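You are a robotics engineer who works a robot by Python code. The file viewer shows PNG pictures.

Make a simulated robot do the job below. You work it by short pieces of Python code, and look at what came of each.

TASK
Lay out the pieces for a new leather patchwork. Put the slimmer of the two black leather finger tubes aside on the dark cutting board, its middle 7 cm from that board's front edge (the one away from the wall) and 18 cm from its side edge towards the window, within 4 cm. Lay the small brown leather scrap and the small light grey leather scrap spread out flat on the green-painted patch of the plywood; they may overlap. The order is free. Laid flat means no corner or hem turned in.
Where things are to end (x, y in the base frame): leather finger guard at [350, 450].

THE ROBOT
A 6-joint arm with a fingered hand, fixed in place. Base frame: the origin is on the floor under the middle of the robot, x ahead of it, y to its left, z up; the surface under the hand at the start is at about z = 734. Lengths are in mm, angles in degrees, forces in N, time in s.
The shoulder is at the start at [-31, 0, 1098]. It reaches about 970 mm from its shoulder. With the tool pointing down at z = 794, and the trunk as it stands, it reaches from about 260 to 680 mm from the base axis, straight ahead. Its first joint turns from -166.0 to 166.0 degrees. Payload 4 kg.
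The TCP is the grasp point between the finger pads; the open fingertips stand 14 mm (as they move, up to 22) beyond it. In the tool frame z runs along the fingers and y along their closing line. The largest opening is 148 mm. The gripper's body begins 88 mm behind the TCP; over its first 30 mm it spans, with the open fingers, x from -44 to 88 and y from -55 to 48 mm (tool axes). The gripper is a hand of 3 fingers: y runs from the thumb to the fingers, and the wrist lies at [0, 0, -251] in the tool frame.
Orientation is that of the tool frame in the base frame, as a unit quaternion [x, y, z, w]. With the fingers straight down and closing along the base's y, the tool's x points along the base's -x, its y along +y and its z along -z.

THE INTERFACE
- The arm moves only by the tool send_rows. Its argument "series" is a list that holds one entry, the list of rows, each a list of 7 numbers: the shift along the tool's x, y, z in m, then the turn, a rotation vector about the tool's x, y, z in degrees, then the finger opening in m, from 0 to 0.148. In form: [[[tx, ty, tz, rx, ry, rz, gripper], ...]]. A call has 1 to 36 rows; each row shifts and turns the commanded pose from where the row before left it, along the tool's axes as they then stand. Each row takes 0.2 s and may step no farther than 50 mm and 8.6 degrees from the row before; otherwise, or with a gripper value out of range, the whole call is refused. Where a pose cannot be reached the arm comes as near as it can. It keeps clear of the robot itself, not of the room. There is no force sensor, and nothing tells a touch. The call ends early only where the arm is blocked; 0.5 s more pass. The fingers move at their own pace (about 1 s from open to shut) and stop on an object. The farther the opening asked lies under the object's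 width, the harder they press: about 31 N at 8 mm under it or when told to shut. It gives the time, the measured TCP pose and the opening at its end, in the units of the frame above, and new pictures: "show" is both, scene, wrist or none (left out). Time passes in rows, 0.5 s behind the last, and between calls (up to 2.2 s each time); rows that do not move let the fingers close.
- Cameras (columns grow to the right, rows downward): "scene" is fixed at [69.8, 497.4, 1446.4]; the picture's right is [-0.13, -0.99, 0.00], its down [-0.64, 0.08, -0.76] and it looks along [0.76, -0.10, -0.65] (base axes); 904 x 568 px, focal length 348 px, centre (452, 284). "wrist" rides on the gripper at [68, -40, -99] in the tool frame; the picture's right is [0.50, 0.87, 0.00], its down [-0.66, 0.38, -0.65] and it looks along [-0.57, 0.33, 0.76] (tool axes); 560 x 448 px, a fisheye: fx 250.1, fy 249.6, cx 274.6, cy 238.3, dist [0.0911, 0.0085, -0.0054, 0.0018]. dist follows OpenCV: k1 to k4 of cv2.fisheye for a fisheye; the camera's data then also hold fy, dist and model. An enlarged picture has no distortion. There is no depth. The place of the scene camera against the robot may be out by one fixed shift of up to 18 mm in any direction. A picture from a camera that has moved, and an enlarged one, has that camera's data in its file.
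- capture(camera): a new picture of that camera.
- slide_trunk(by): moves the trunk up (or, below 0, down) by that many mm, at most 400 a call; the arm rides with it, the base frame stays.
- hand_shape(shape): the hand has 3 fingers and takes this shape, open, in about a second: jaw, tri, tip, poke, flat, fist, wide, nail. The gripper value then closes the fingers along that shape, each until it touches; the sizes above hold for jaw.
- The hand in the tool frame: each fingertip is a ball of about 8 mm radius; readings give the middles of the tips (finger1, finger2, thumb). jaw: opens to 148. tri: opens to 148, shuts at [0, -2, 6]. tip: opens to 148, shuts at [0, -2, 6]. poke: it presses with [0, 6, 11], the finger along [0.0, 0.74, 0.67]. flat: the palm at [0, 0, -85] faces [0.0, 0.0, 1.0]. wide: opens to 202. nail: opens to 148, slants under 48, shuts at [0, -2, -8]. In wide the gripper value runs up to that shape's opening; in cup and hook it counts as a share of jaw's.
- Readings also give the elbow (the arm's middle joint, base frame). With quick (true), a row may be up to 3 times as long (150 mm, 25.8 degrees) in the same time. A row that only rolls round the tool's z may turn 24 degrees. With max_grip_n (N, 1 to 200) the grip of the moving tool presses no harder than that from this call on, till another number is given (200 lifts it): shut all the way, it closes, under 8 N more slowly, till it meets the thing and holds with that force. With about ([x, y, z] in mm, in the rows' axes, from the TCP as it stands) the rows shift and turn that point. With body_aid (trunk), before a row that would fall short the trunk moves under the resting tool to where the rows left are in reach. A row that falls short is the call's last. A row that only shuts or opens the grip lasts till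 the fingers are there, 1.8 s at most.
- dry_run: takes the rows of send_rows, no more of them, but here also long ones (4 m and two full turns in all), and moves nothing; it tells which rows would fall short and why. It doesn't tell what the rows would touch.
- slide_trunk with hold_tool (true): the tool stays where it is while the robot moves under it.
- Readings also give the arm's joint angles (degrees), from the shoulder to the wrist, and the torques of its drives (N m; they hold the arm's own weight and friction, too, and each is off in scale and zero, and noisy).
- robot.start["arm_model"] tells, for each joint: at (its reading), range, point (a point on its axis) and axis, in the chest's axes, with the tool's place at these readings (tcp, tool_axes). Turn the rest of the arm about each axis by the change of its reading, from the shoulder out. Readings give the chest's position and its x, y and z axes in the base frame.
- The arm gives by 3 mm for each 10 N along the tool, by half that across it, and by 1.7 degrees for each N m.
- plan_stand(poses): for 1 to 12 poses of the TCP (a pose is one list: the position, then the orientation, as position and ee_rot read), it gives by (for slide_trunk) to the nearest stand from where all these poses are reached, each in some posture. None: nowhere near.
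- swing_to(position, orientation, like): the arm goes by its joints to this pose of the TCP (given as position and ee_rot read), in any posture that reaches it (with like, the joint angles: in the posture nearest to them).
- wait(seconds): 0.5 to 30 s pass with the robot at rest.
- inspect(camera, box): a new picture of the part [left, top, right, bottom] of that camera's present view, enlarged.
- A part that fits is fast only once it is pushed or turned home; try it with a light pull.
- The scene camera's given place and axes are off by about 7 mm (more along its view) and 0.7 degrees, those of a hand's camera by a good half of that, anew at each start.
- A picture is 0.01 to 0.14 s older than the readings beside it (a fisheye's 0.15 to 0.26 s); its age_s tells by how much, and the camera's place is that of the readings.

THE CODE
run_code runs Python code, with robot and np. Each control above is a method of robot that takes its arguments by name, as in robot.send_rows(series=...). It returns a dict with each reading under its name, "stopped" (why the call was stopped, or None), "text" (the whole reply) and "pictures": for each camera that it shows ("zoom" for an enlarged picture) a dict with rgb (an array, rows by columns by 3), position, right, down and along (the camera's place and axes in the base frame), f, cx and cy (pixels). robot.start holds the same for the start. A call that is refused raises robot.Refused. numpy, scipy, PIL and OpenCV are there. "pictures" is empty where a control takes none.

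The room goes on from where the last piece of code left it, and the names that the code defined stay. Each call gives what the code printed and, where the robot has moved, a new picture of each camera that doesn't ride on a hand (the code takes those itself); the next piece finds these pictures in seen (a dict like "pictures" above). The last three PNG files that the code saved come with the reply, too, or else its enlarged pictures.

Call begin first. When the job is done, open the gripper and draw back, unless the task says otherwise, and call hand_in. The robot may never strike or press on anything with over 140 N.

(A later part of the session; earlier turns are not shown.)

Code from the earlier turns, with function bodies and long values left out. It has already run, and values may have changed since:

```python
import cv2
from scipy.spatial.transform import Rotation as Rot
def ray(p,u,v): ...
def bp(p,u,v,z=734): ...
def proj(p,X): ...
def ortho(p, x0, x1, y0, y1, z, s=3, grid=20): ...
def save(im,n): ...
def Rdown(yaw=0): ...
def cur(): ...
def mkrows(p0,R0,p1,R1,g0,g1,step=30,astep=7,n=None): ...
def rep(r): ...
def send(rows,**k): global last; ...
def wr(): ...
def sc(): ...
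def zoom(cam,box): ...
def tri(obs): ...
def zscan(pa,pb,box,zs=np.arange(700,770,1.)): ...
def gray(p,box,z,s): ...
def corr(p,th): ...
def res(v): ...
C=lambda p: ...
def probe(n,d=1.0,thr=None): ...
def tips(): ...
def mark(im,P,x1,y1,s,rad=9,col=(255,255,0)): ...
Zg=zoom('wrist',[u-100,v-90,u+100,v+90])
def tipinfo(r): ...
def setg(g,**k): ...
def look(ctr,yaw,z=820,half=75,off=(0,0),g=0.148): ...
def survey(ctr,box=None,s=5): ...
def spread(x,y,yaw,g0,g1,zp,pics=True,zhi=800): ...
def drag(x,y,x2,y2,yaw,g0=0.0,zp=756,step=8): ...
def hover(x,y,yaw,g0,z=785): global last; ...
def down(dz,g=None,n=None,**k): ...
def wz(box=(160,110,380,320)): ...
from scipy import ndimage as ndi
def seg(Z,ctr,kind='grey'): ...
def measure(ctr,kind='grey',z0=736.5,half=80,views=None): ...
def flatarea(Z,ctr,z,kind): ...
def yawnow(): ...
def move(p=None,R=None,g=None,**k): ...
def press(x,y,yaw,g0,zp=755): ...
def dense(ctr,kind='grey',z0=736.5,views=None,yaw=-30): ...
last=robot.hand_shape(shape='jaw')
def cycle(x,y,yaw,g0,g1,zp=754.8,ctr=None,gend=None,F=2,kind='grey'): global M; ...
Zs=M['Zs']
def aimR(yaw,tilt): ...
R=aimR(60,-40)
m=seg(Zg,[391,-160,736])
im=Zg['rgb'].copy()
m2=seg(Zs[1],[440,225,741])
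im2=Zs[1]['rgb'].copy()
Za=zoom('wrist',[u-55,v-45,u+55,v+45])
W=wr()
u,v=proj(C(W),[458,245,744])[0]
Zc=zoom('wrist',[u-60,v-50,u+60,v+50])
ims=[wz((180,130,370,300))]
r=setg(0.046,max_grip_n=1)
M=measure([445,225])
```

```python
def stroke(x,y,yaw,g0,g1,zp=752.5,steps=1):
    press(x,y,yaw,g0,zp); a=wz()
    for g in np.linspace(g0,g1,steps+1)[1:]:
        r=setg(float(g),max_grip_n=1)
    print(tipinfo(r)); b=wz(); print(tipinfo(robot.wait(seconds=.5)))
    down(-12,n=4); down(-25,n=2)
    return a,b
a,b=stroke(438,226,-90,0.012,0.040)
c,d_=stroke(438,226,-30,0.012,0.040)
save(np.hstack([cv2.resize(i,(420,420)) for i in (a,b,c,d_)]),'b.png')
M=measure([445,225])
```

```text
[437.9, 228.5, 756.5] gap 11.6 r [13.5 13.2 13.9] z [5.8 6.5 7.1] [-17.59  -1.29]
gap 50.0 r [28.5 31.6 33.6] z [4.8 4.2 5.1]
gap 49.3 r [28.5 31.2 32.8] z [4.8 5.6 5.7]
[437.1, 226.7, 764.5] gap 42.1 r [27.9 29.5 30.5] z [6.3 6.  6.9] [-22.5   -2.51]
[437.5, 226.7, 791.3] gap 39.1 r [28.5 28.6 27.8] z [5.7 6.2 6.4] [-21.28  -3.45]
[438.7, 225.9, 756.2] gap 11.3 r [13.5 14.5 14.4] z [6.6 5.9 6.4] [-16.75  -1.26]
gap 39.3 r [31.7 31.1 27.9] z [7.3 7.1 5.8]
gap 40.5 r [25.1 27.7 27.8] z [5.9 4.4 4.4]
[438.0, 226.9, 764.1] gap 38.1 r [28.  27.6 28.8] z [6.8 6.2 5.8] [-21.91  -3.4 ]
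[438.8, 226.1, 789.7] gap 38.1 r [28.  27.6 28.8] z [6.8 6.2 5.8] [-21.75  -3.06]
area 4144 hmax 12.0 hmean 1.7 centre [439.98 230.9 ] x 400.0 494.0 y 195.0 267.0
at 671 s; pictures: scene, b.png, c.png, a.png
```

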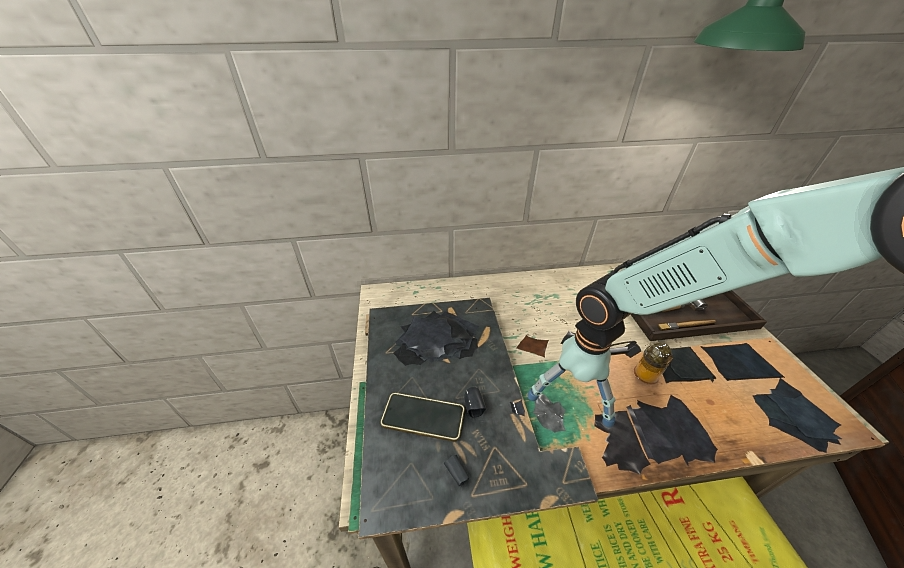

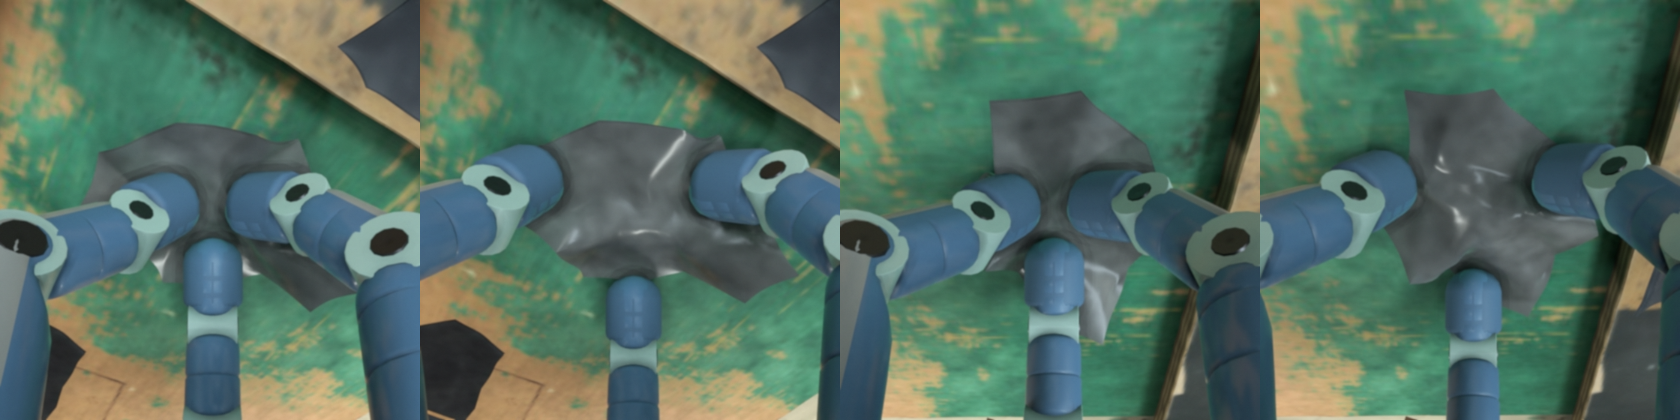

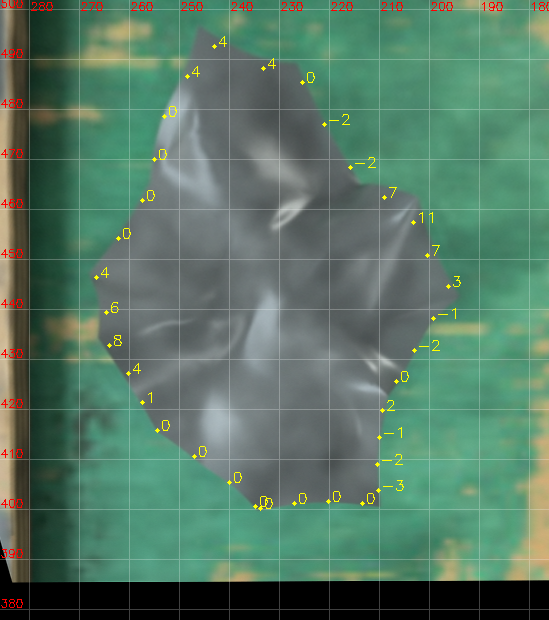

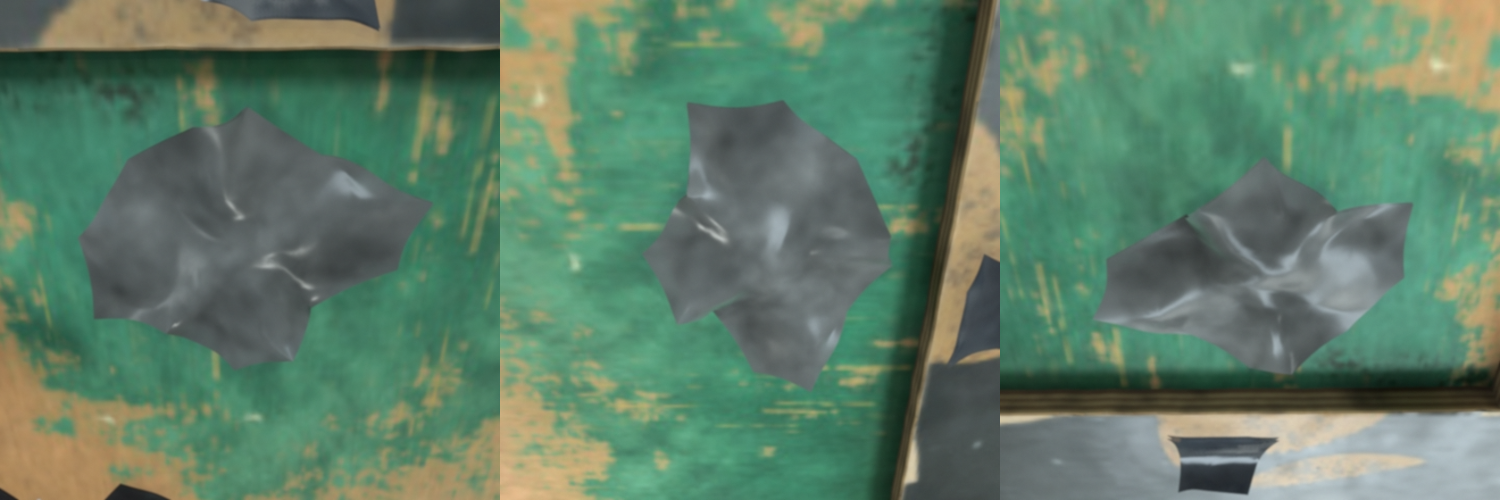

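```python
a,b=stroke(444,228,-120,0.008,0.036)
c,d_=stroke(442,228,-60,0.008,0.036)
save(np.hstack([cv2.resize(i,(420,420)) for i in (a,b,c,d_)]),'b.png')
M=measure([445,228])
```

```text
[444.8, 227.3, 755.6] gap 8.1 r [11.8 11.8 12.3] z [5.3 6.  5.4] [-18.93  -0.49]
gap 43.0 r [28.  28.  29.9] z [4.6 4.8 6.7]
gap 42.5 r [28.  28.  29.1] z [4.6 4.8 6.7]
[443.9, 227.6, 764.8] gap 39.4 r [26.8 28.  26.8] z [5.4 4.8 5.8] [-22.02  -2.51]
[442.6, 228.4, 788.9] gap 36.9 r [26.8 27.2 25.1] z [5.4 5.7 5.8] [-21.44  -3.78]
[441.6, 228.3, 755.2] gap 8.2 r [12.  11.5 11.1] z [6.  5.2 5.4] [-18.97  -2.42]
gap 42.2 r [26.9 22.4 30.2] z [4.8 4.8 5. ]
gap 41.2 r [25.7 22.4 30.2] z [5.3 4.8 5. ]
[442.2, 229.2, 764.6] gap 40.5 r [25.  23.5 29.6] z [4.7 4.9 5.9] [-22.28  -3.  ]
[441.4, 228.8, 791.3] gap 41.0 r [25.  24.5 29.6] z [4.7 4.8 5.9] [-22.05  -3.3 ]
area 4007 hmax 16.0 hmean 4.5 centre [433.49 228.24] x 394.0 485.0 y 193.0 263.0
at 708 s; pictures: scene, b.png, c.png, a.png
```

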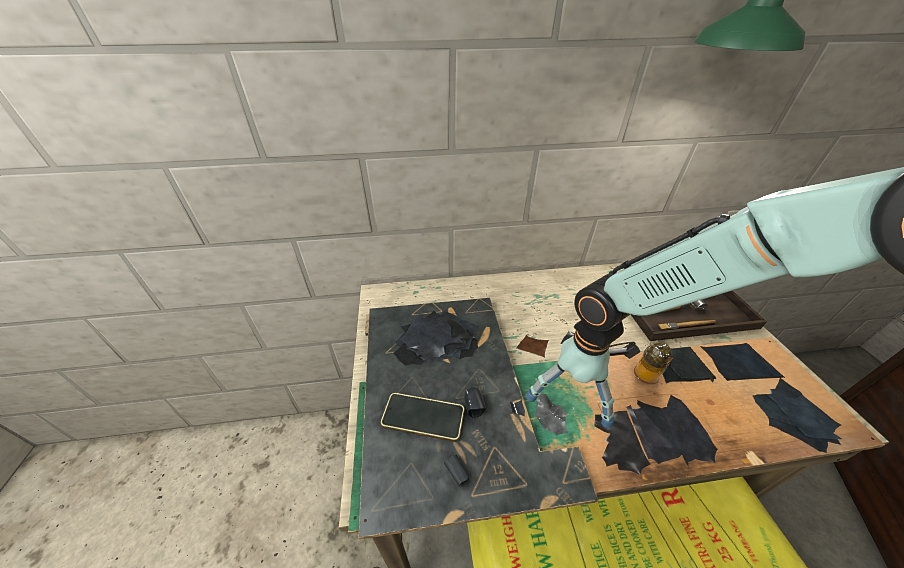

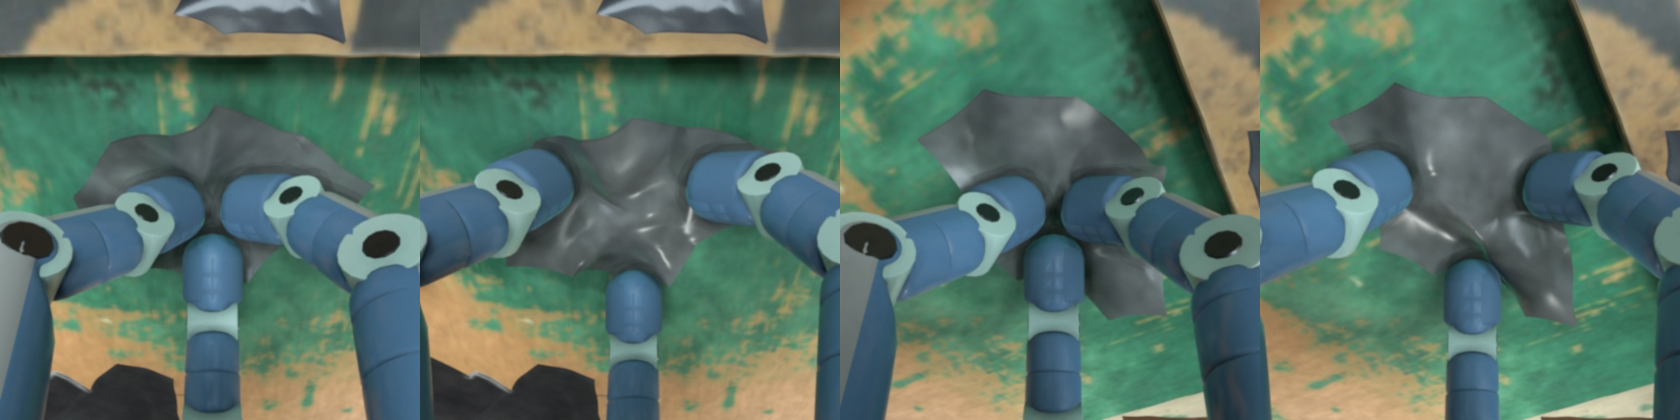

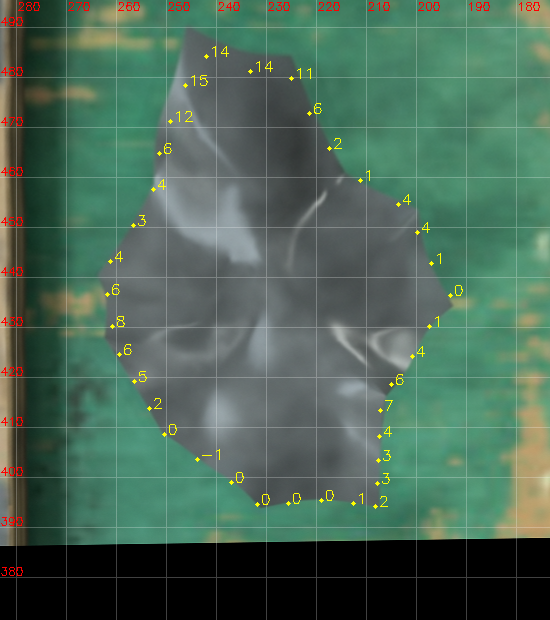

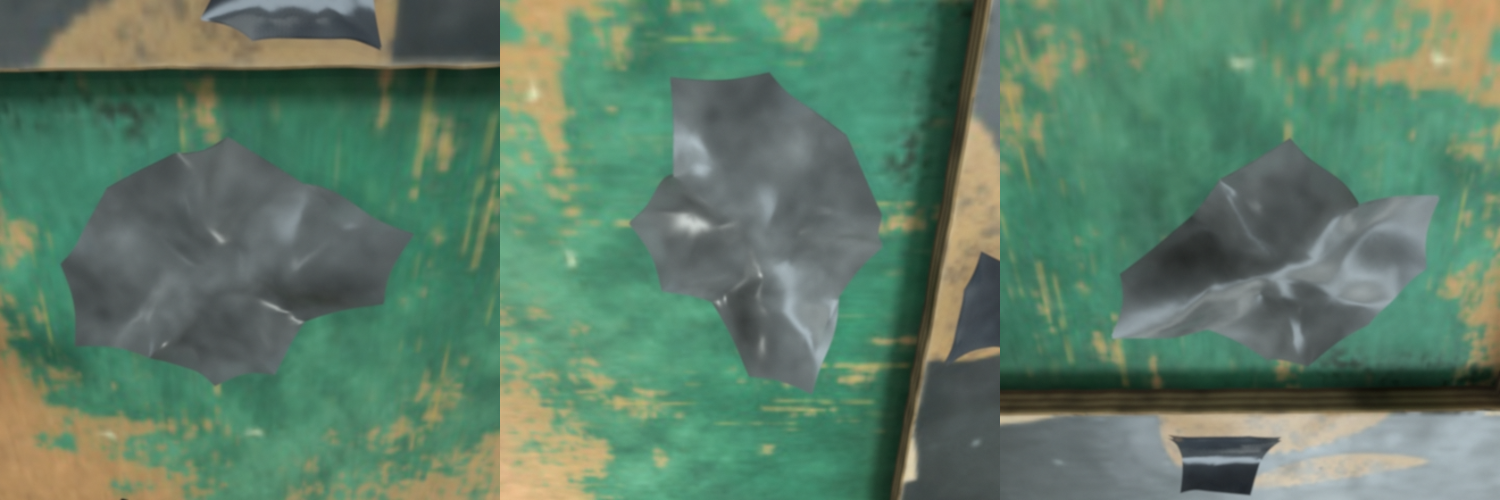

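```python
def pull(x,y,ang,g0,g1,pre=5,tilt=8,n=4,pics=True):
    # thumb and finger1 on the leather along direction ang, finger2 lifted
    global last
    yaw=ang-120; R=aimR(yaw,-tilt); f2=np.array([np.cos(np.radians(yaw+30)),np.sin(np.radians(yaw+30))])
    r0=g0*500+8; t=np.array([x,y])+f2*(0.5*r0+14*np.sin(np.radians(tilt)))*1
    t=np.array([x,y])+f2*(0.5*r0-14*np.sin(np.radians(tilt)))
    hover(t[0],t[1],yaw,g0,z=795)
    move([*t,775],R,step=8,quiet=True,max_grip_n=1)
    move([*t,764],R,step=4,quiet=True)
    zc=756.3+0.5*r0*np.sin(np.radians(tilt))
    dz=last['position'][2]-(zc-pre); dv=R.inv().apply([0,0,-dz/4000])
    r=send([[*dv,0,0,0,g0]]*4); print(r['position'],tipinfo(r),np.array(r['joint torques'])[[1,3]])
    ims=[wz()]
    for g in np.linspace(g0,g1,n+1)[1:]:
        dr=(g1-g0)*500/n; dv=np.array([-0.866,0.5,0])*0.5*dr/1000
        r=send([[*dv,0,0,0,float(g)]],max_grip_n=1); print(r['position'],tipinfo(r),np.array(r['joint torques'])[[1,3]])
        ims.append(wz())
    dv=R.inv().apply([0,0,0.004]); send([[*dv,0,0,0,g1]]*4+[[*(dv*3),0,0,0,g1]]*2)
    move([*last['position'][:2],805],Rdown(yaw),quiet=True)
    if pics: save(np.hstack([cv2.resize(i,(400,400)) for i in ims[-4:]]),'b.png')
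    return ims
ims=pull(438,229,14,0.012,0.066,pre=6,n=3)
M=measure([440,228])
```

```text
[437.5, 222.7, 756.7] gap 13.6 r [14.2 13.9 12.9] z [5.  5.9 5.3] [-16.69  -2.01]
[441.5, 219.3, 754.8] gap 33.9 r [22.1 23.1 20.4] z [4.  6.8 4.2] [-18.06   0.42]
[441.8, 216.5, 755.3] gap 42.3 r [23.9 29.9 25.1] z [3.9 6.4 3.7] [-19.16  -0.91]
[443.2, 211.4, 757.4] gap 87.2 r [53.6 41.6 54.2] z [6.5 5.4 6.6] [-15.78   0.05]
area 3696 hmax 29.5 hmean 7.3 centre [413.97 229.87] x 382.0 462.0 y 193.0 263.0
at 735 s; pictures: scene, b.png, c.png, a.png
```

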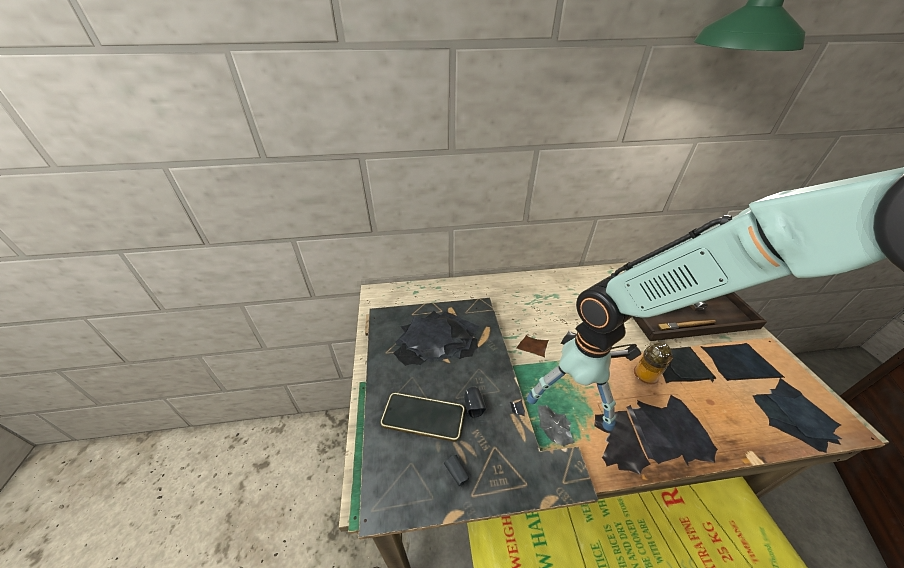

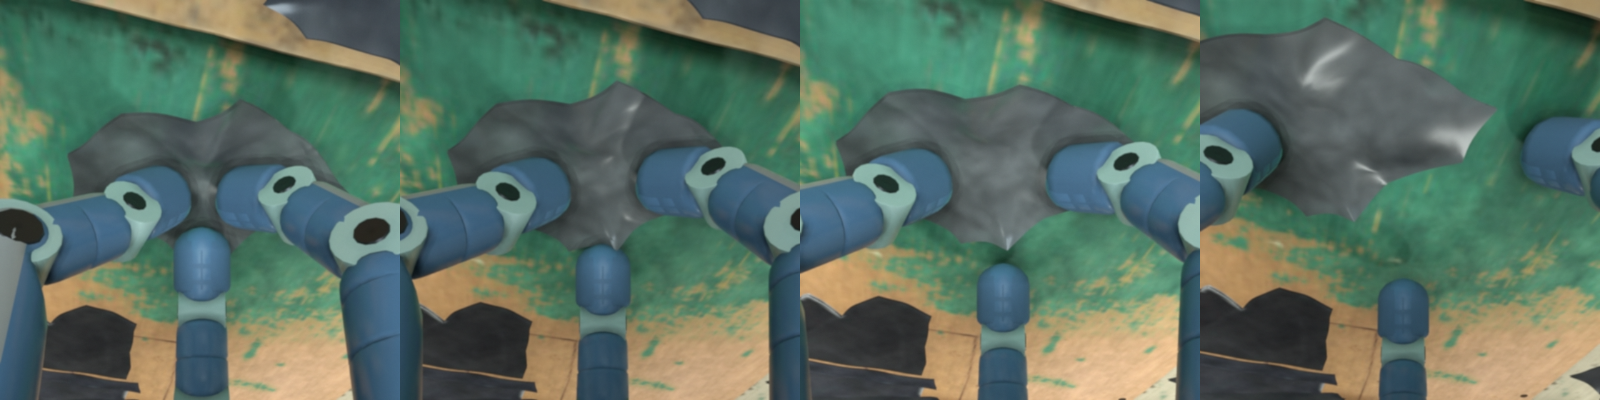

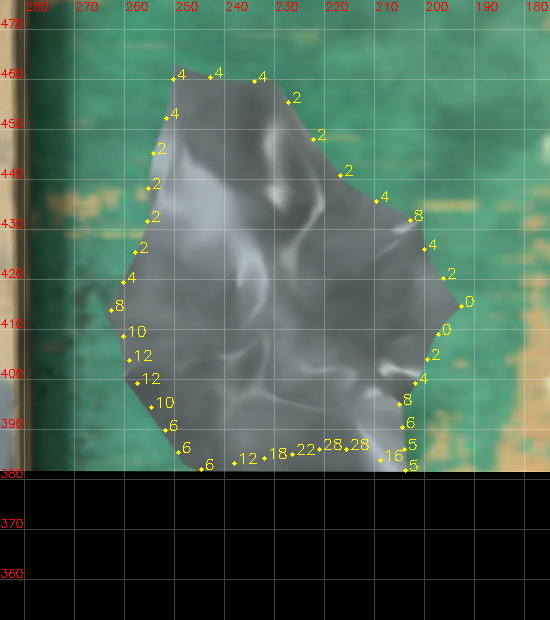

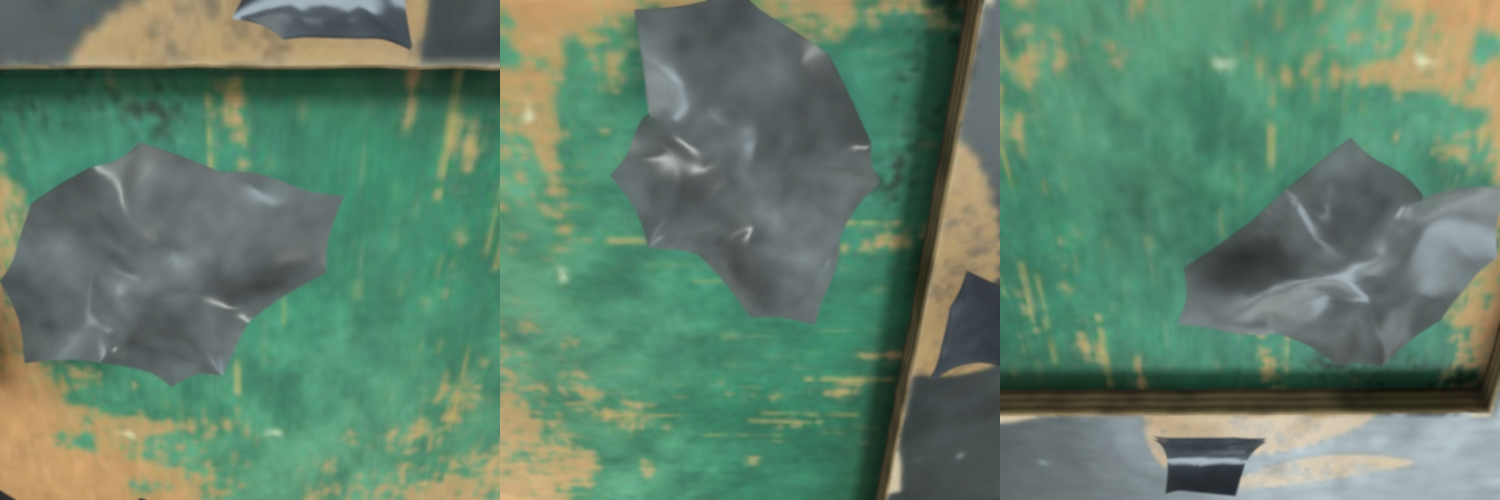

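```python
drag(440,237,485,232,-30,g0=0.008,zp=754.5)
M=measure([457,226])
```

```text
t 741.1 pos [441.8, 237.1, 755.2] rot [-179.7   -0.3  150.1] gap 9.1 stop None
gap 9.1 r [12.2 12.7 11.7] z [6.7 5.7 5.7] [-0.71, -21.2, 0.67, -1.77, -0.19, 0.06, 0.28]
t 742.8 pos [485.3, 232.5, 755.6] rot [-179.7   -0.3  150.1] gap 8.1 stop None
gap 8.1 r [12.2 11.2 11.7] z [6.7 6.3 5.7] [-0.87, -22.19, 0.66, -3.01, -0.24, -0.08, 0.37]
area 4124 hmax 10.5 hmean 4.2 centre [454.69 224.74] x 415.0 508.0 y 189.0 259.0
at 756 s; pictures: scene, c.png, a.png
```

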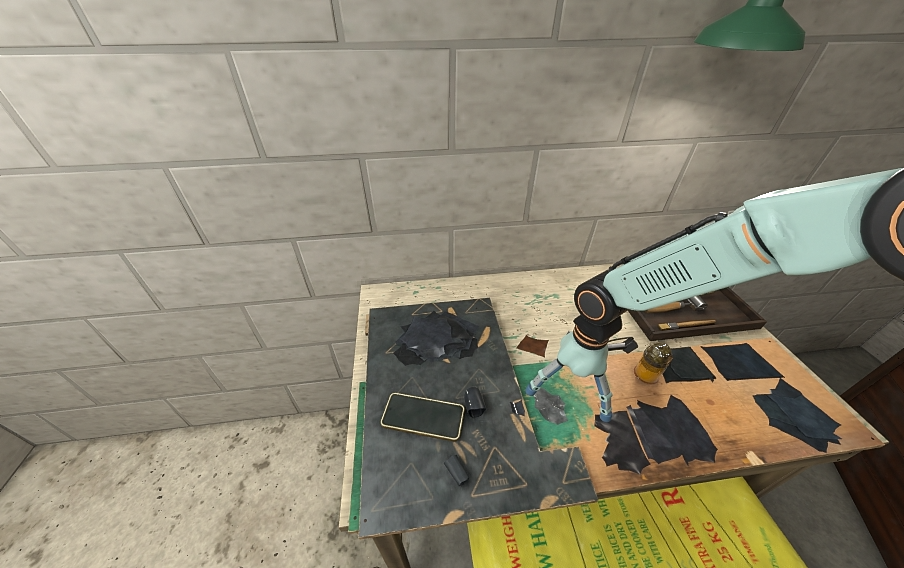

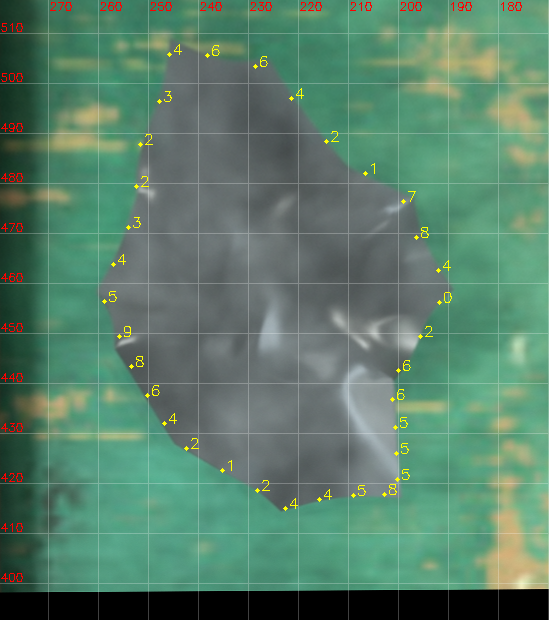

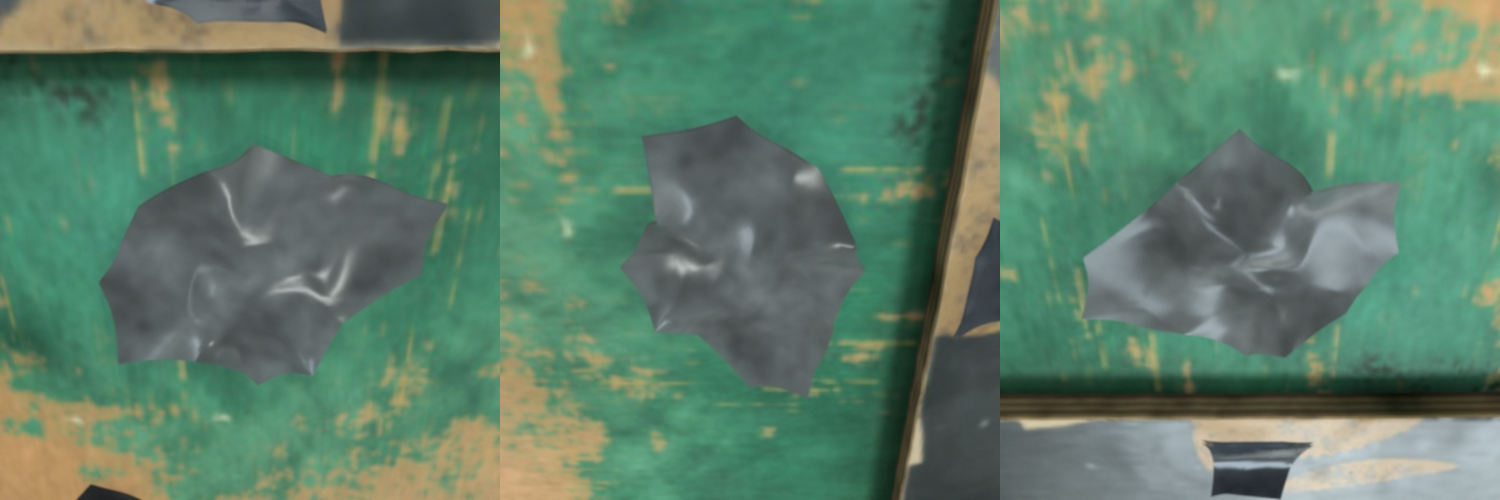

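```python
drag(456,226,458,214,-30,g0=0.008,zp=754.5)
ims=pull(456,213,108,0.022,0.046,pre=5.5,n=2)
M=measure([457,215])
```

```text
t 762.4 pos [456.0, 224.8, 755.7] rot [-179.9    0.4  150. ] gap 7.7 stop None
gap 7.7 r [11.5 11.6 11.6] z [6.4 6.1 6.2] [-1.93, -21.59, 0.55, -1.7, -0.1, 0.1, 0.21]
t 763.3 pos [456.7, 212.9, 756.4] rot [-179.9    0.4  150. ] gap 8.8 stop None
gap 8.8 r [11.5 11.6 11.6] z [6.4 6.1 6.2] [-1.16, -21.3, 0.96, -2.72, -0.11, 0.28, 0.32]
[462.3, 215.5, 756.4] gap 23.6 r [18.5 19.  18.9] z [4.6 5.9 5.6] [-17.92  -2.01]
[464.8, 217.7, 755.9] gap 33.8 r [21.2 24.4 22.3] z [4.7 6.8 3.7] [-18.71  -2.45]
[467.7, 217.9, 756.9] gap 48.4 r [31.9 31.  30.7] z [5.7 5.9 5.2] [-16.29   0.42]
area 4219 hmax 8.0 hmean 3.1 centre [458.64 199.97] x 418.0 511.0 y 164.0 235.0
at 787 s; pictures: scene, b.png, c.png, a.png
```

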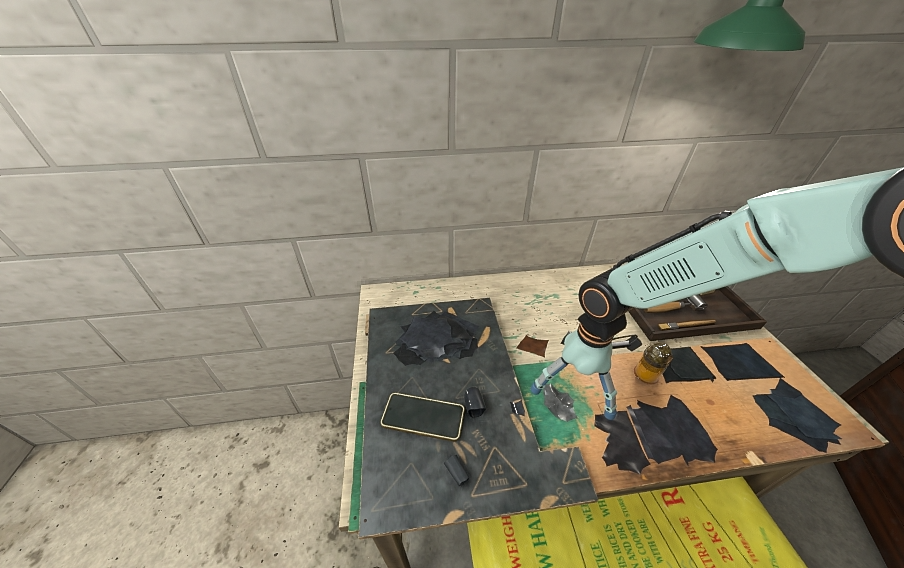

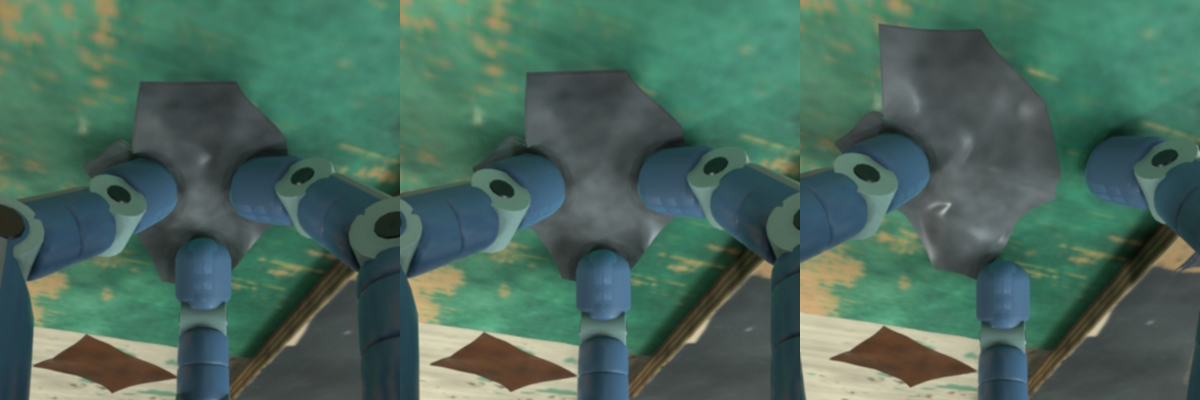

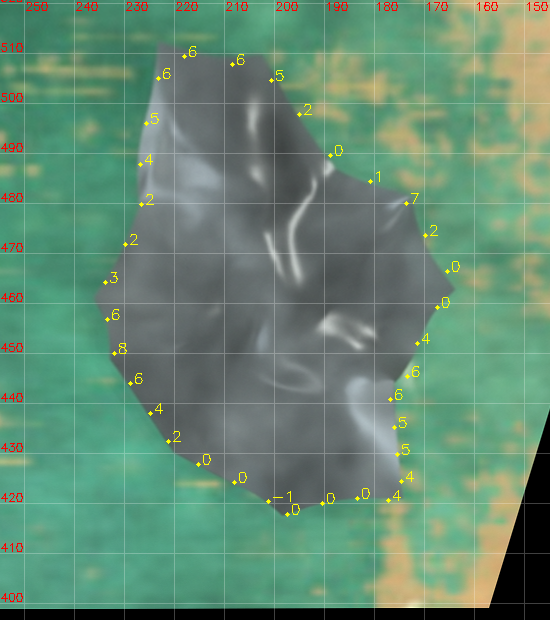

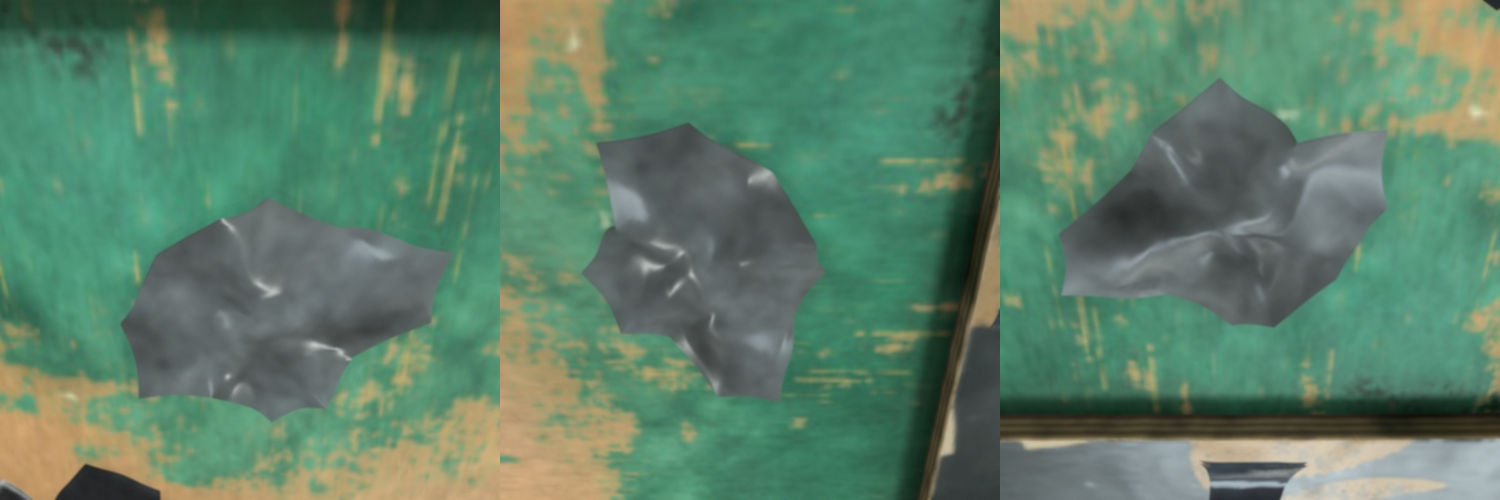

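```python
def iron(px,py,ang,s0,s1,pre=6,tilt=8,n=2,zs=756.3):
    global last
    yaw=ang-120; R=aimR(yaw,-tilt)
    r0=s0/1.732; r1=s1/1.732; g0=max(0.008,(r0-8)/500); g1=(r1-8)/500; r0=g0*500+8
    tip=R.apply([0,-r0,10]); t=np.array([px,py])-tip[:2]
    hover(t[0],t[1],yaw,g0,z=790)
    move([*t,772],R,step=8,quiet=True,max_grip_n=1)
    move([*t,764],R,step=4,quiet=True)
    zc=zs+0.5*r0*np.sin(np.radians(tilt))
    dz=last['position'][2]-(zc-pre); dv=R.inv().apply([0,0,-dz/4000])
    r=send([[*dv,0,0,0,g0]]*4)
    for g in np.linspace(g0,g1,n+1)[1:]:
        dr=(g1-g0)*500/n; dv=R.apply([0,dr,0]); dv[2]=0; dv=R.inv().apply(dv)/1000
        r=send([[*(dv/2),0,0,0,float(g)]]*2+[[0,0,0,0,0,0,float(g)]],max_grip_n=1)
    print(r['position'],tipinfo(r),np.array(r['joint torques'])[[1,3]])
    im=wz()
    dv=R.inv().apply([0,0,0.004]); send([[*dv,0,0,0,g1]]*4+[[*(dv*3),0,0,0,g1]]*2)
    move([*last['position'][:2],805],Rdown(yaw),quiet=True)
    return cv2.resize(im,(420,420))
ims=[iron(431,189,-6,22,50)]
ims.append(iron(466,181,48,22,48))
save(np.hstack(ims),'b.png')
M=measure([457,205])
```

```text
[453.6, 172.8, 756.6] gap 42.5 r [26.1 28.3 27.4] z [4.5 5.2 5.1] [-18.41  -1.09]
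[491.0, 190.1, 756.7] gap 39.9 r [25.3 27.9 26. ] z [4.7 6.2 4.4] [-17.99  -2.46]
area 4191 hmax 11.0 hmean 3.5 centre [463.51 205.26] x 423.0 514.0 y 170.0 240.0
at 825 s; pictures: scene, b.png, c.png, a.png
```

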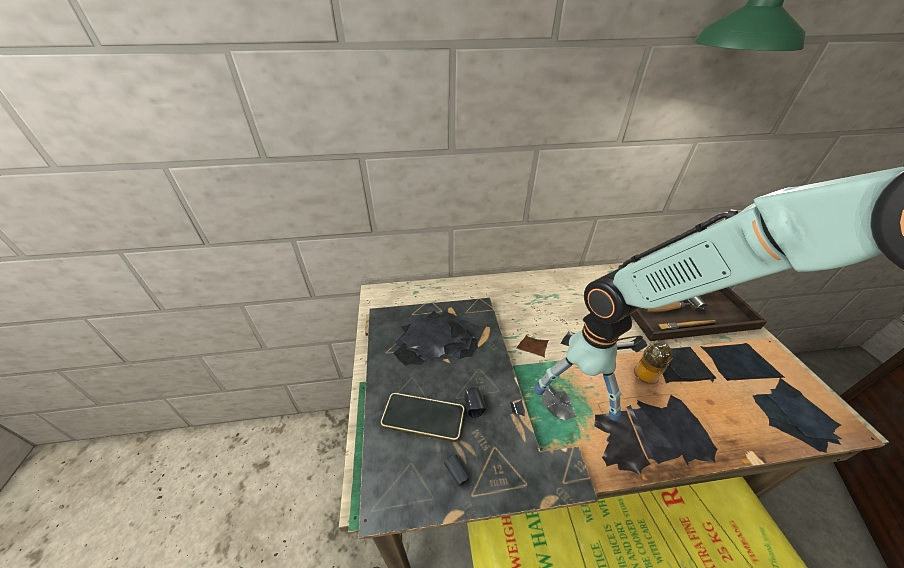

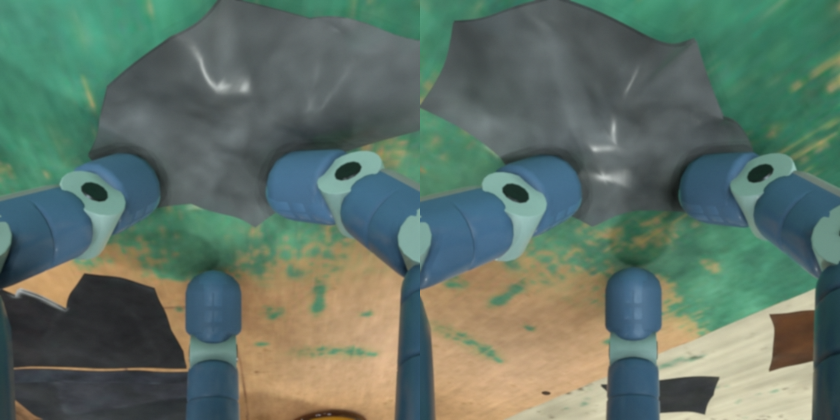

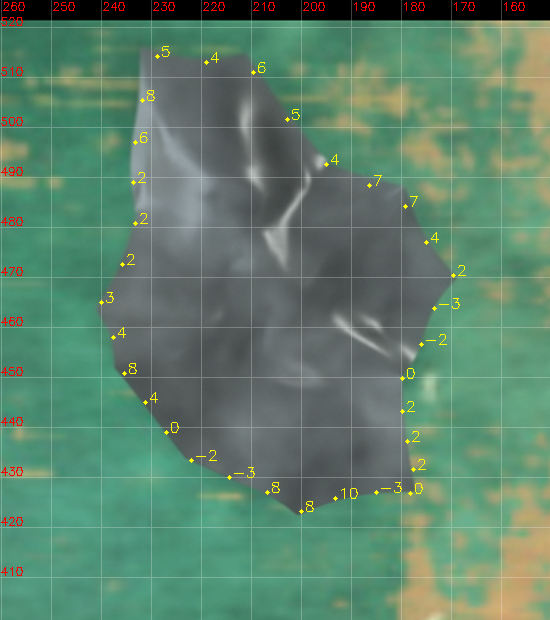

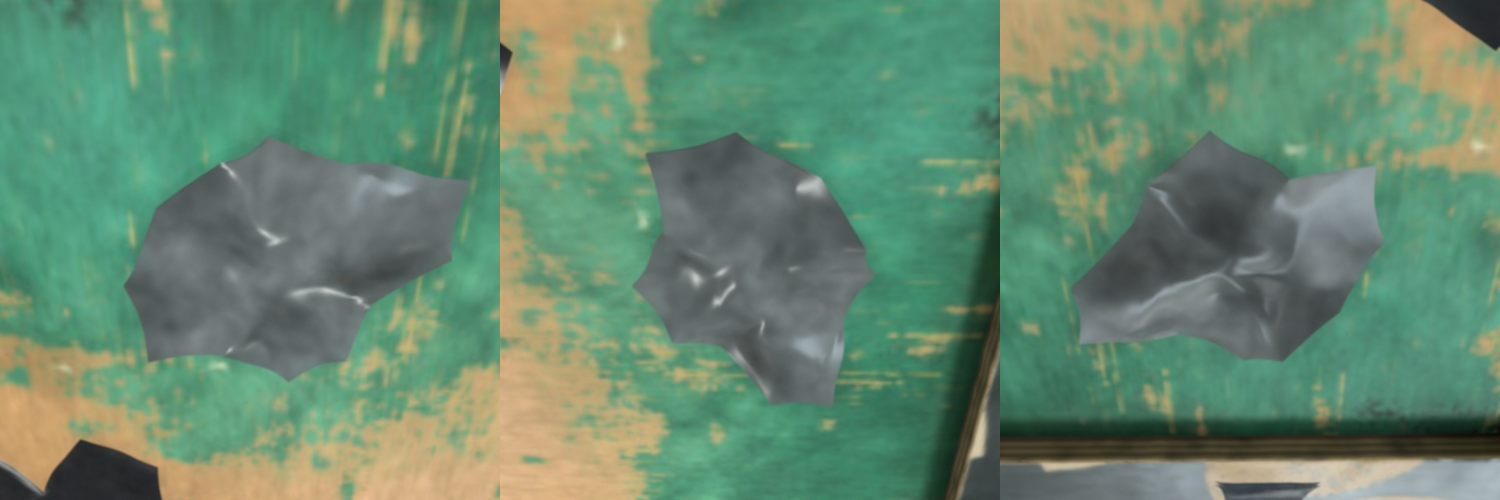

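```python
ims=[iron(439,194,24,22,72,pre=8,n=3)]
save(np.hstack(ims),'b.png')
M=measure([463,205])
```

```text
[480.7, 189.4, 757.4] gap 68.2 r [40.9 41.2 41.4] z [4.5 5.8 6. ] [-13.14   0.23]
area 4154 hmax 11.0 hmean 3.8 centre [479.48 215.76] x 440.0 528.0 y 180.0 251.0
at 852 s; pictures: scene, b.png, c.png, a.png
```

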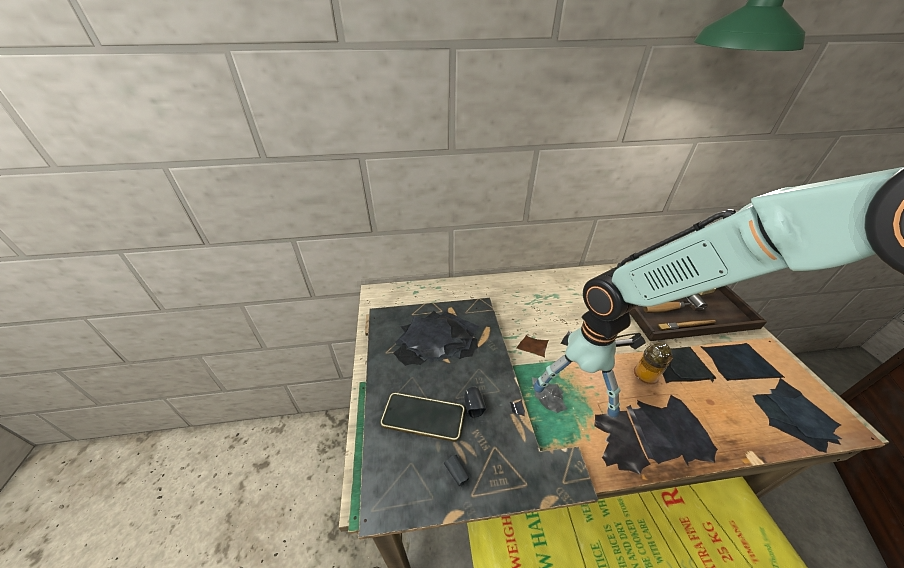

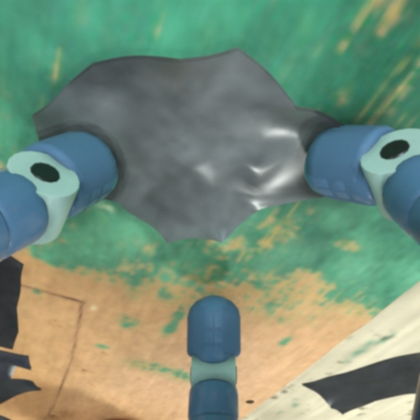

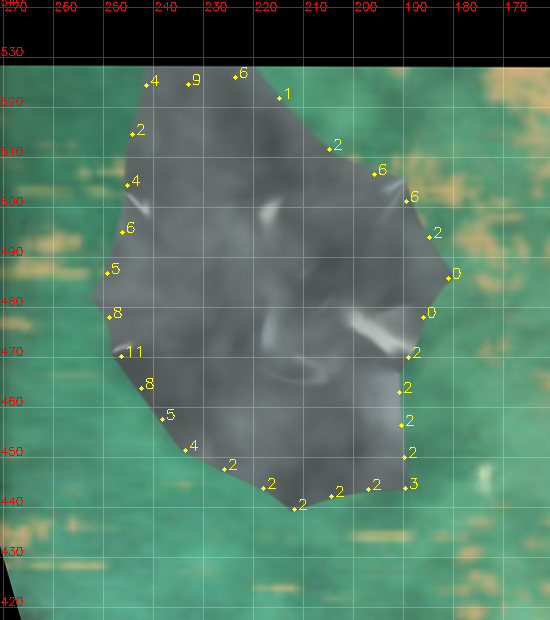

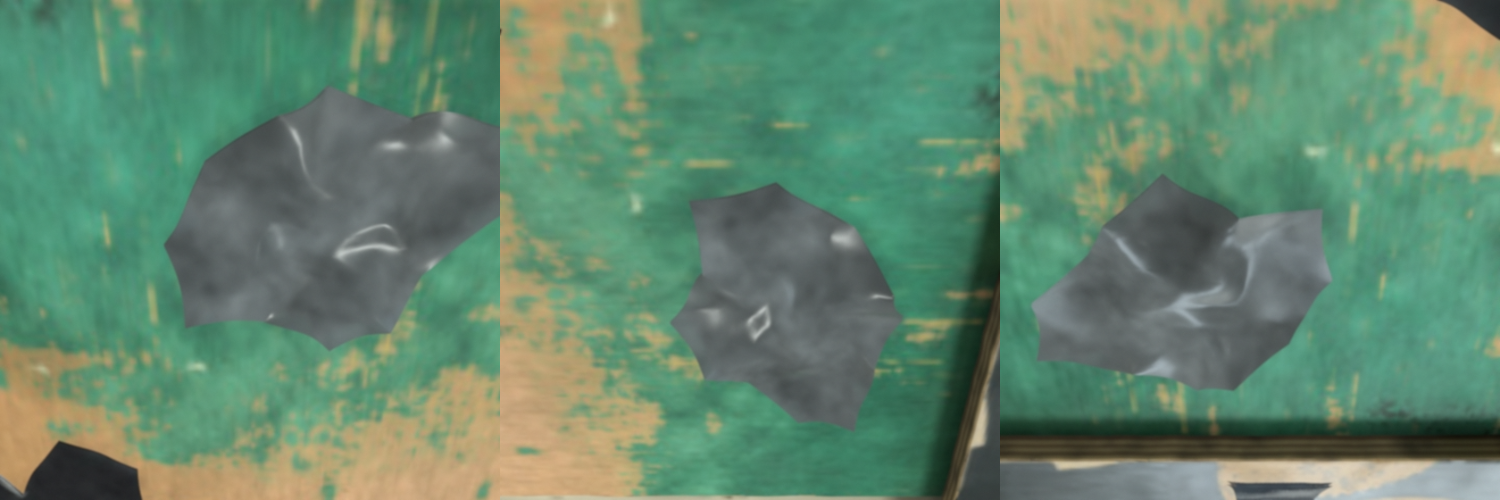

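```python
def locate(ctr,kind='grey',z0=739):
    move([ctr[0]+20,ctr[1],835],Rdown(-30),g=0.148,quiet=True,max_grip_n=200); W=wr(); u,v=proj(C(W),[*ctr[:2],z0])[0]
    Z=zoom('wrist',[u-110,max(0,v-100),u+110,v+100]); m=seg(Z,[*ctr[:2],z0],kind)
    cs=max(cv2.findContours(m.astype(np.uint8),cv2.RETR_EXTERNAL,cv2.CHAIN_APPROX_NONE)[0],key=len)[:,0][::3]
    X=np.array([bp(C(Z),u,v,z0) for u,v in cs])[:,:2].astype(np.float32); mo=cv2.moments(X)
    c=np.array([mo['m10'],mo['m01']])/mo['m00']; ang=0.5*np.degrees(np.arctan2(2*mo['mu11'],mo['mu20']-mo['mu02']))
    print('loc',c,'axis %.0f area %.0f'%(ang,abs(mo['m00']))); return c,ang
def iron_rel(c,a,u,v,ang,s0,s1,**k):
    ca,sa=np.cos(np.radians(a)),np.sin(np.radians(a))
    A_=a+ang
    return iron(c[0]+u*ca-v*sa,c[1]+u*sa+v*ca,A_,s0,s1,**k)
ims=[iron(455,228,25,22,44,pre=7,n=2)]
c,a=locate([480,216])
ims.append(iron_rel(c,a,2,-20,90,22,42,pre=7,n=2))
c,a=locate(c)
save(np.hstack(ims),'b.png')
M=measure(c,half=88)
```

```text
[479.9, 228.1, 754.3] gap 35.7 r [21.6 25.3 23. ] z [4.2 6.9 3.7] [-17.61  -2.12]
loc [491.23 225.84] axis 12 area 4228
[504.8, 226.9, 755.5] gap 33.6 r [21.3 25.1 22.2] z [4.1 5.3 4.5] [-14.18  -0.27]
loc [487.07 231.12] axis 15 area 4244
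area 4182 hmax 9.5 hmean 4.1 centre [483.44 229.9 ] x 443.0 536.0 y 195.0 265.0
at 895 s; pictures: scene, b.png, c.png, a.png
```

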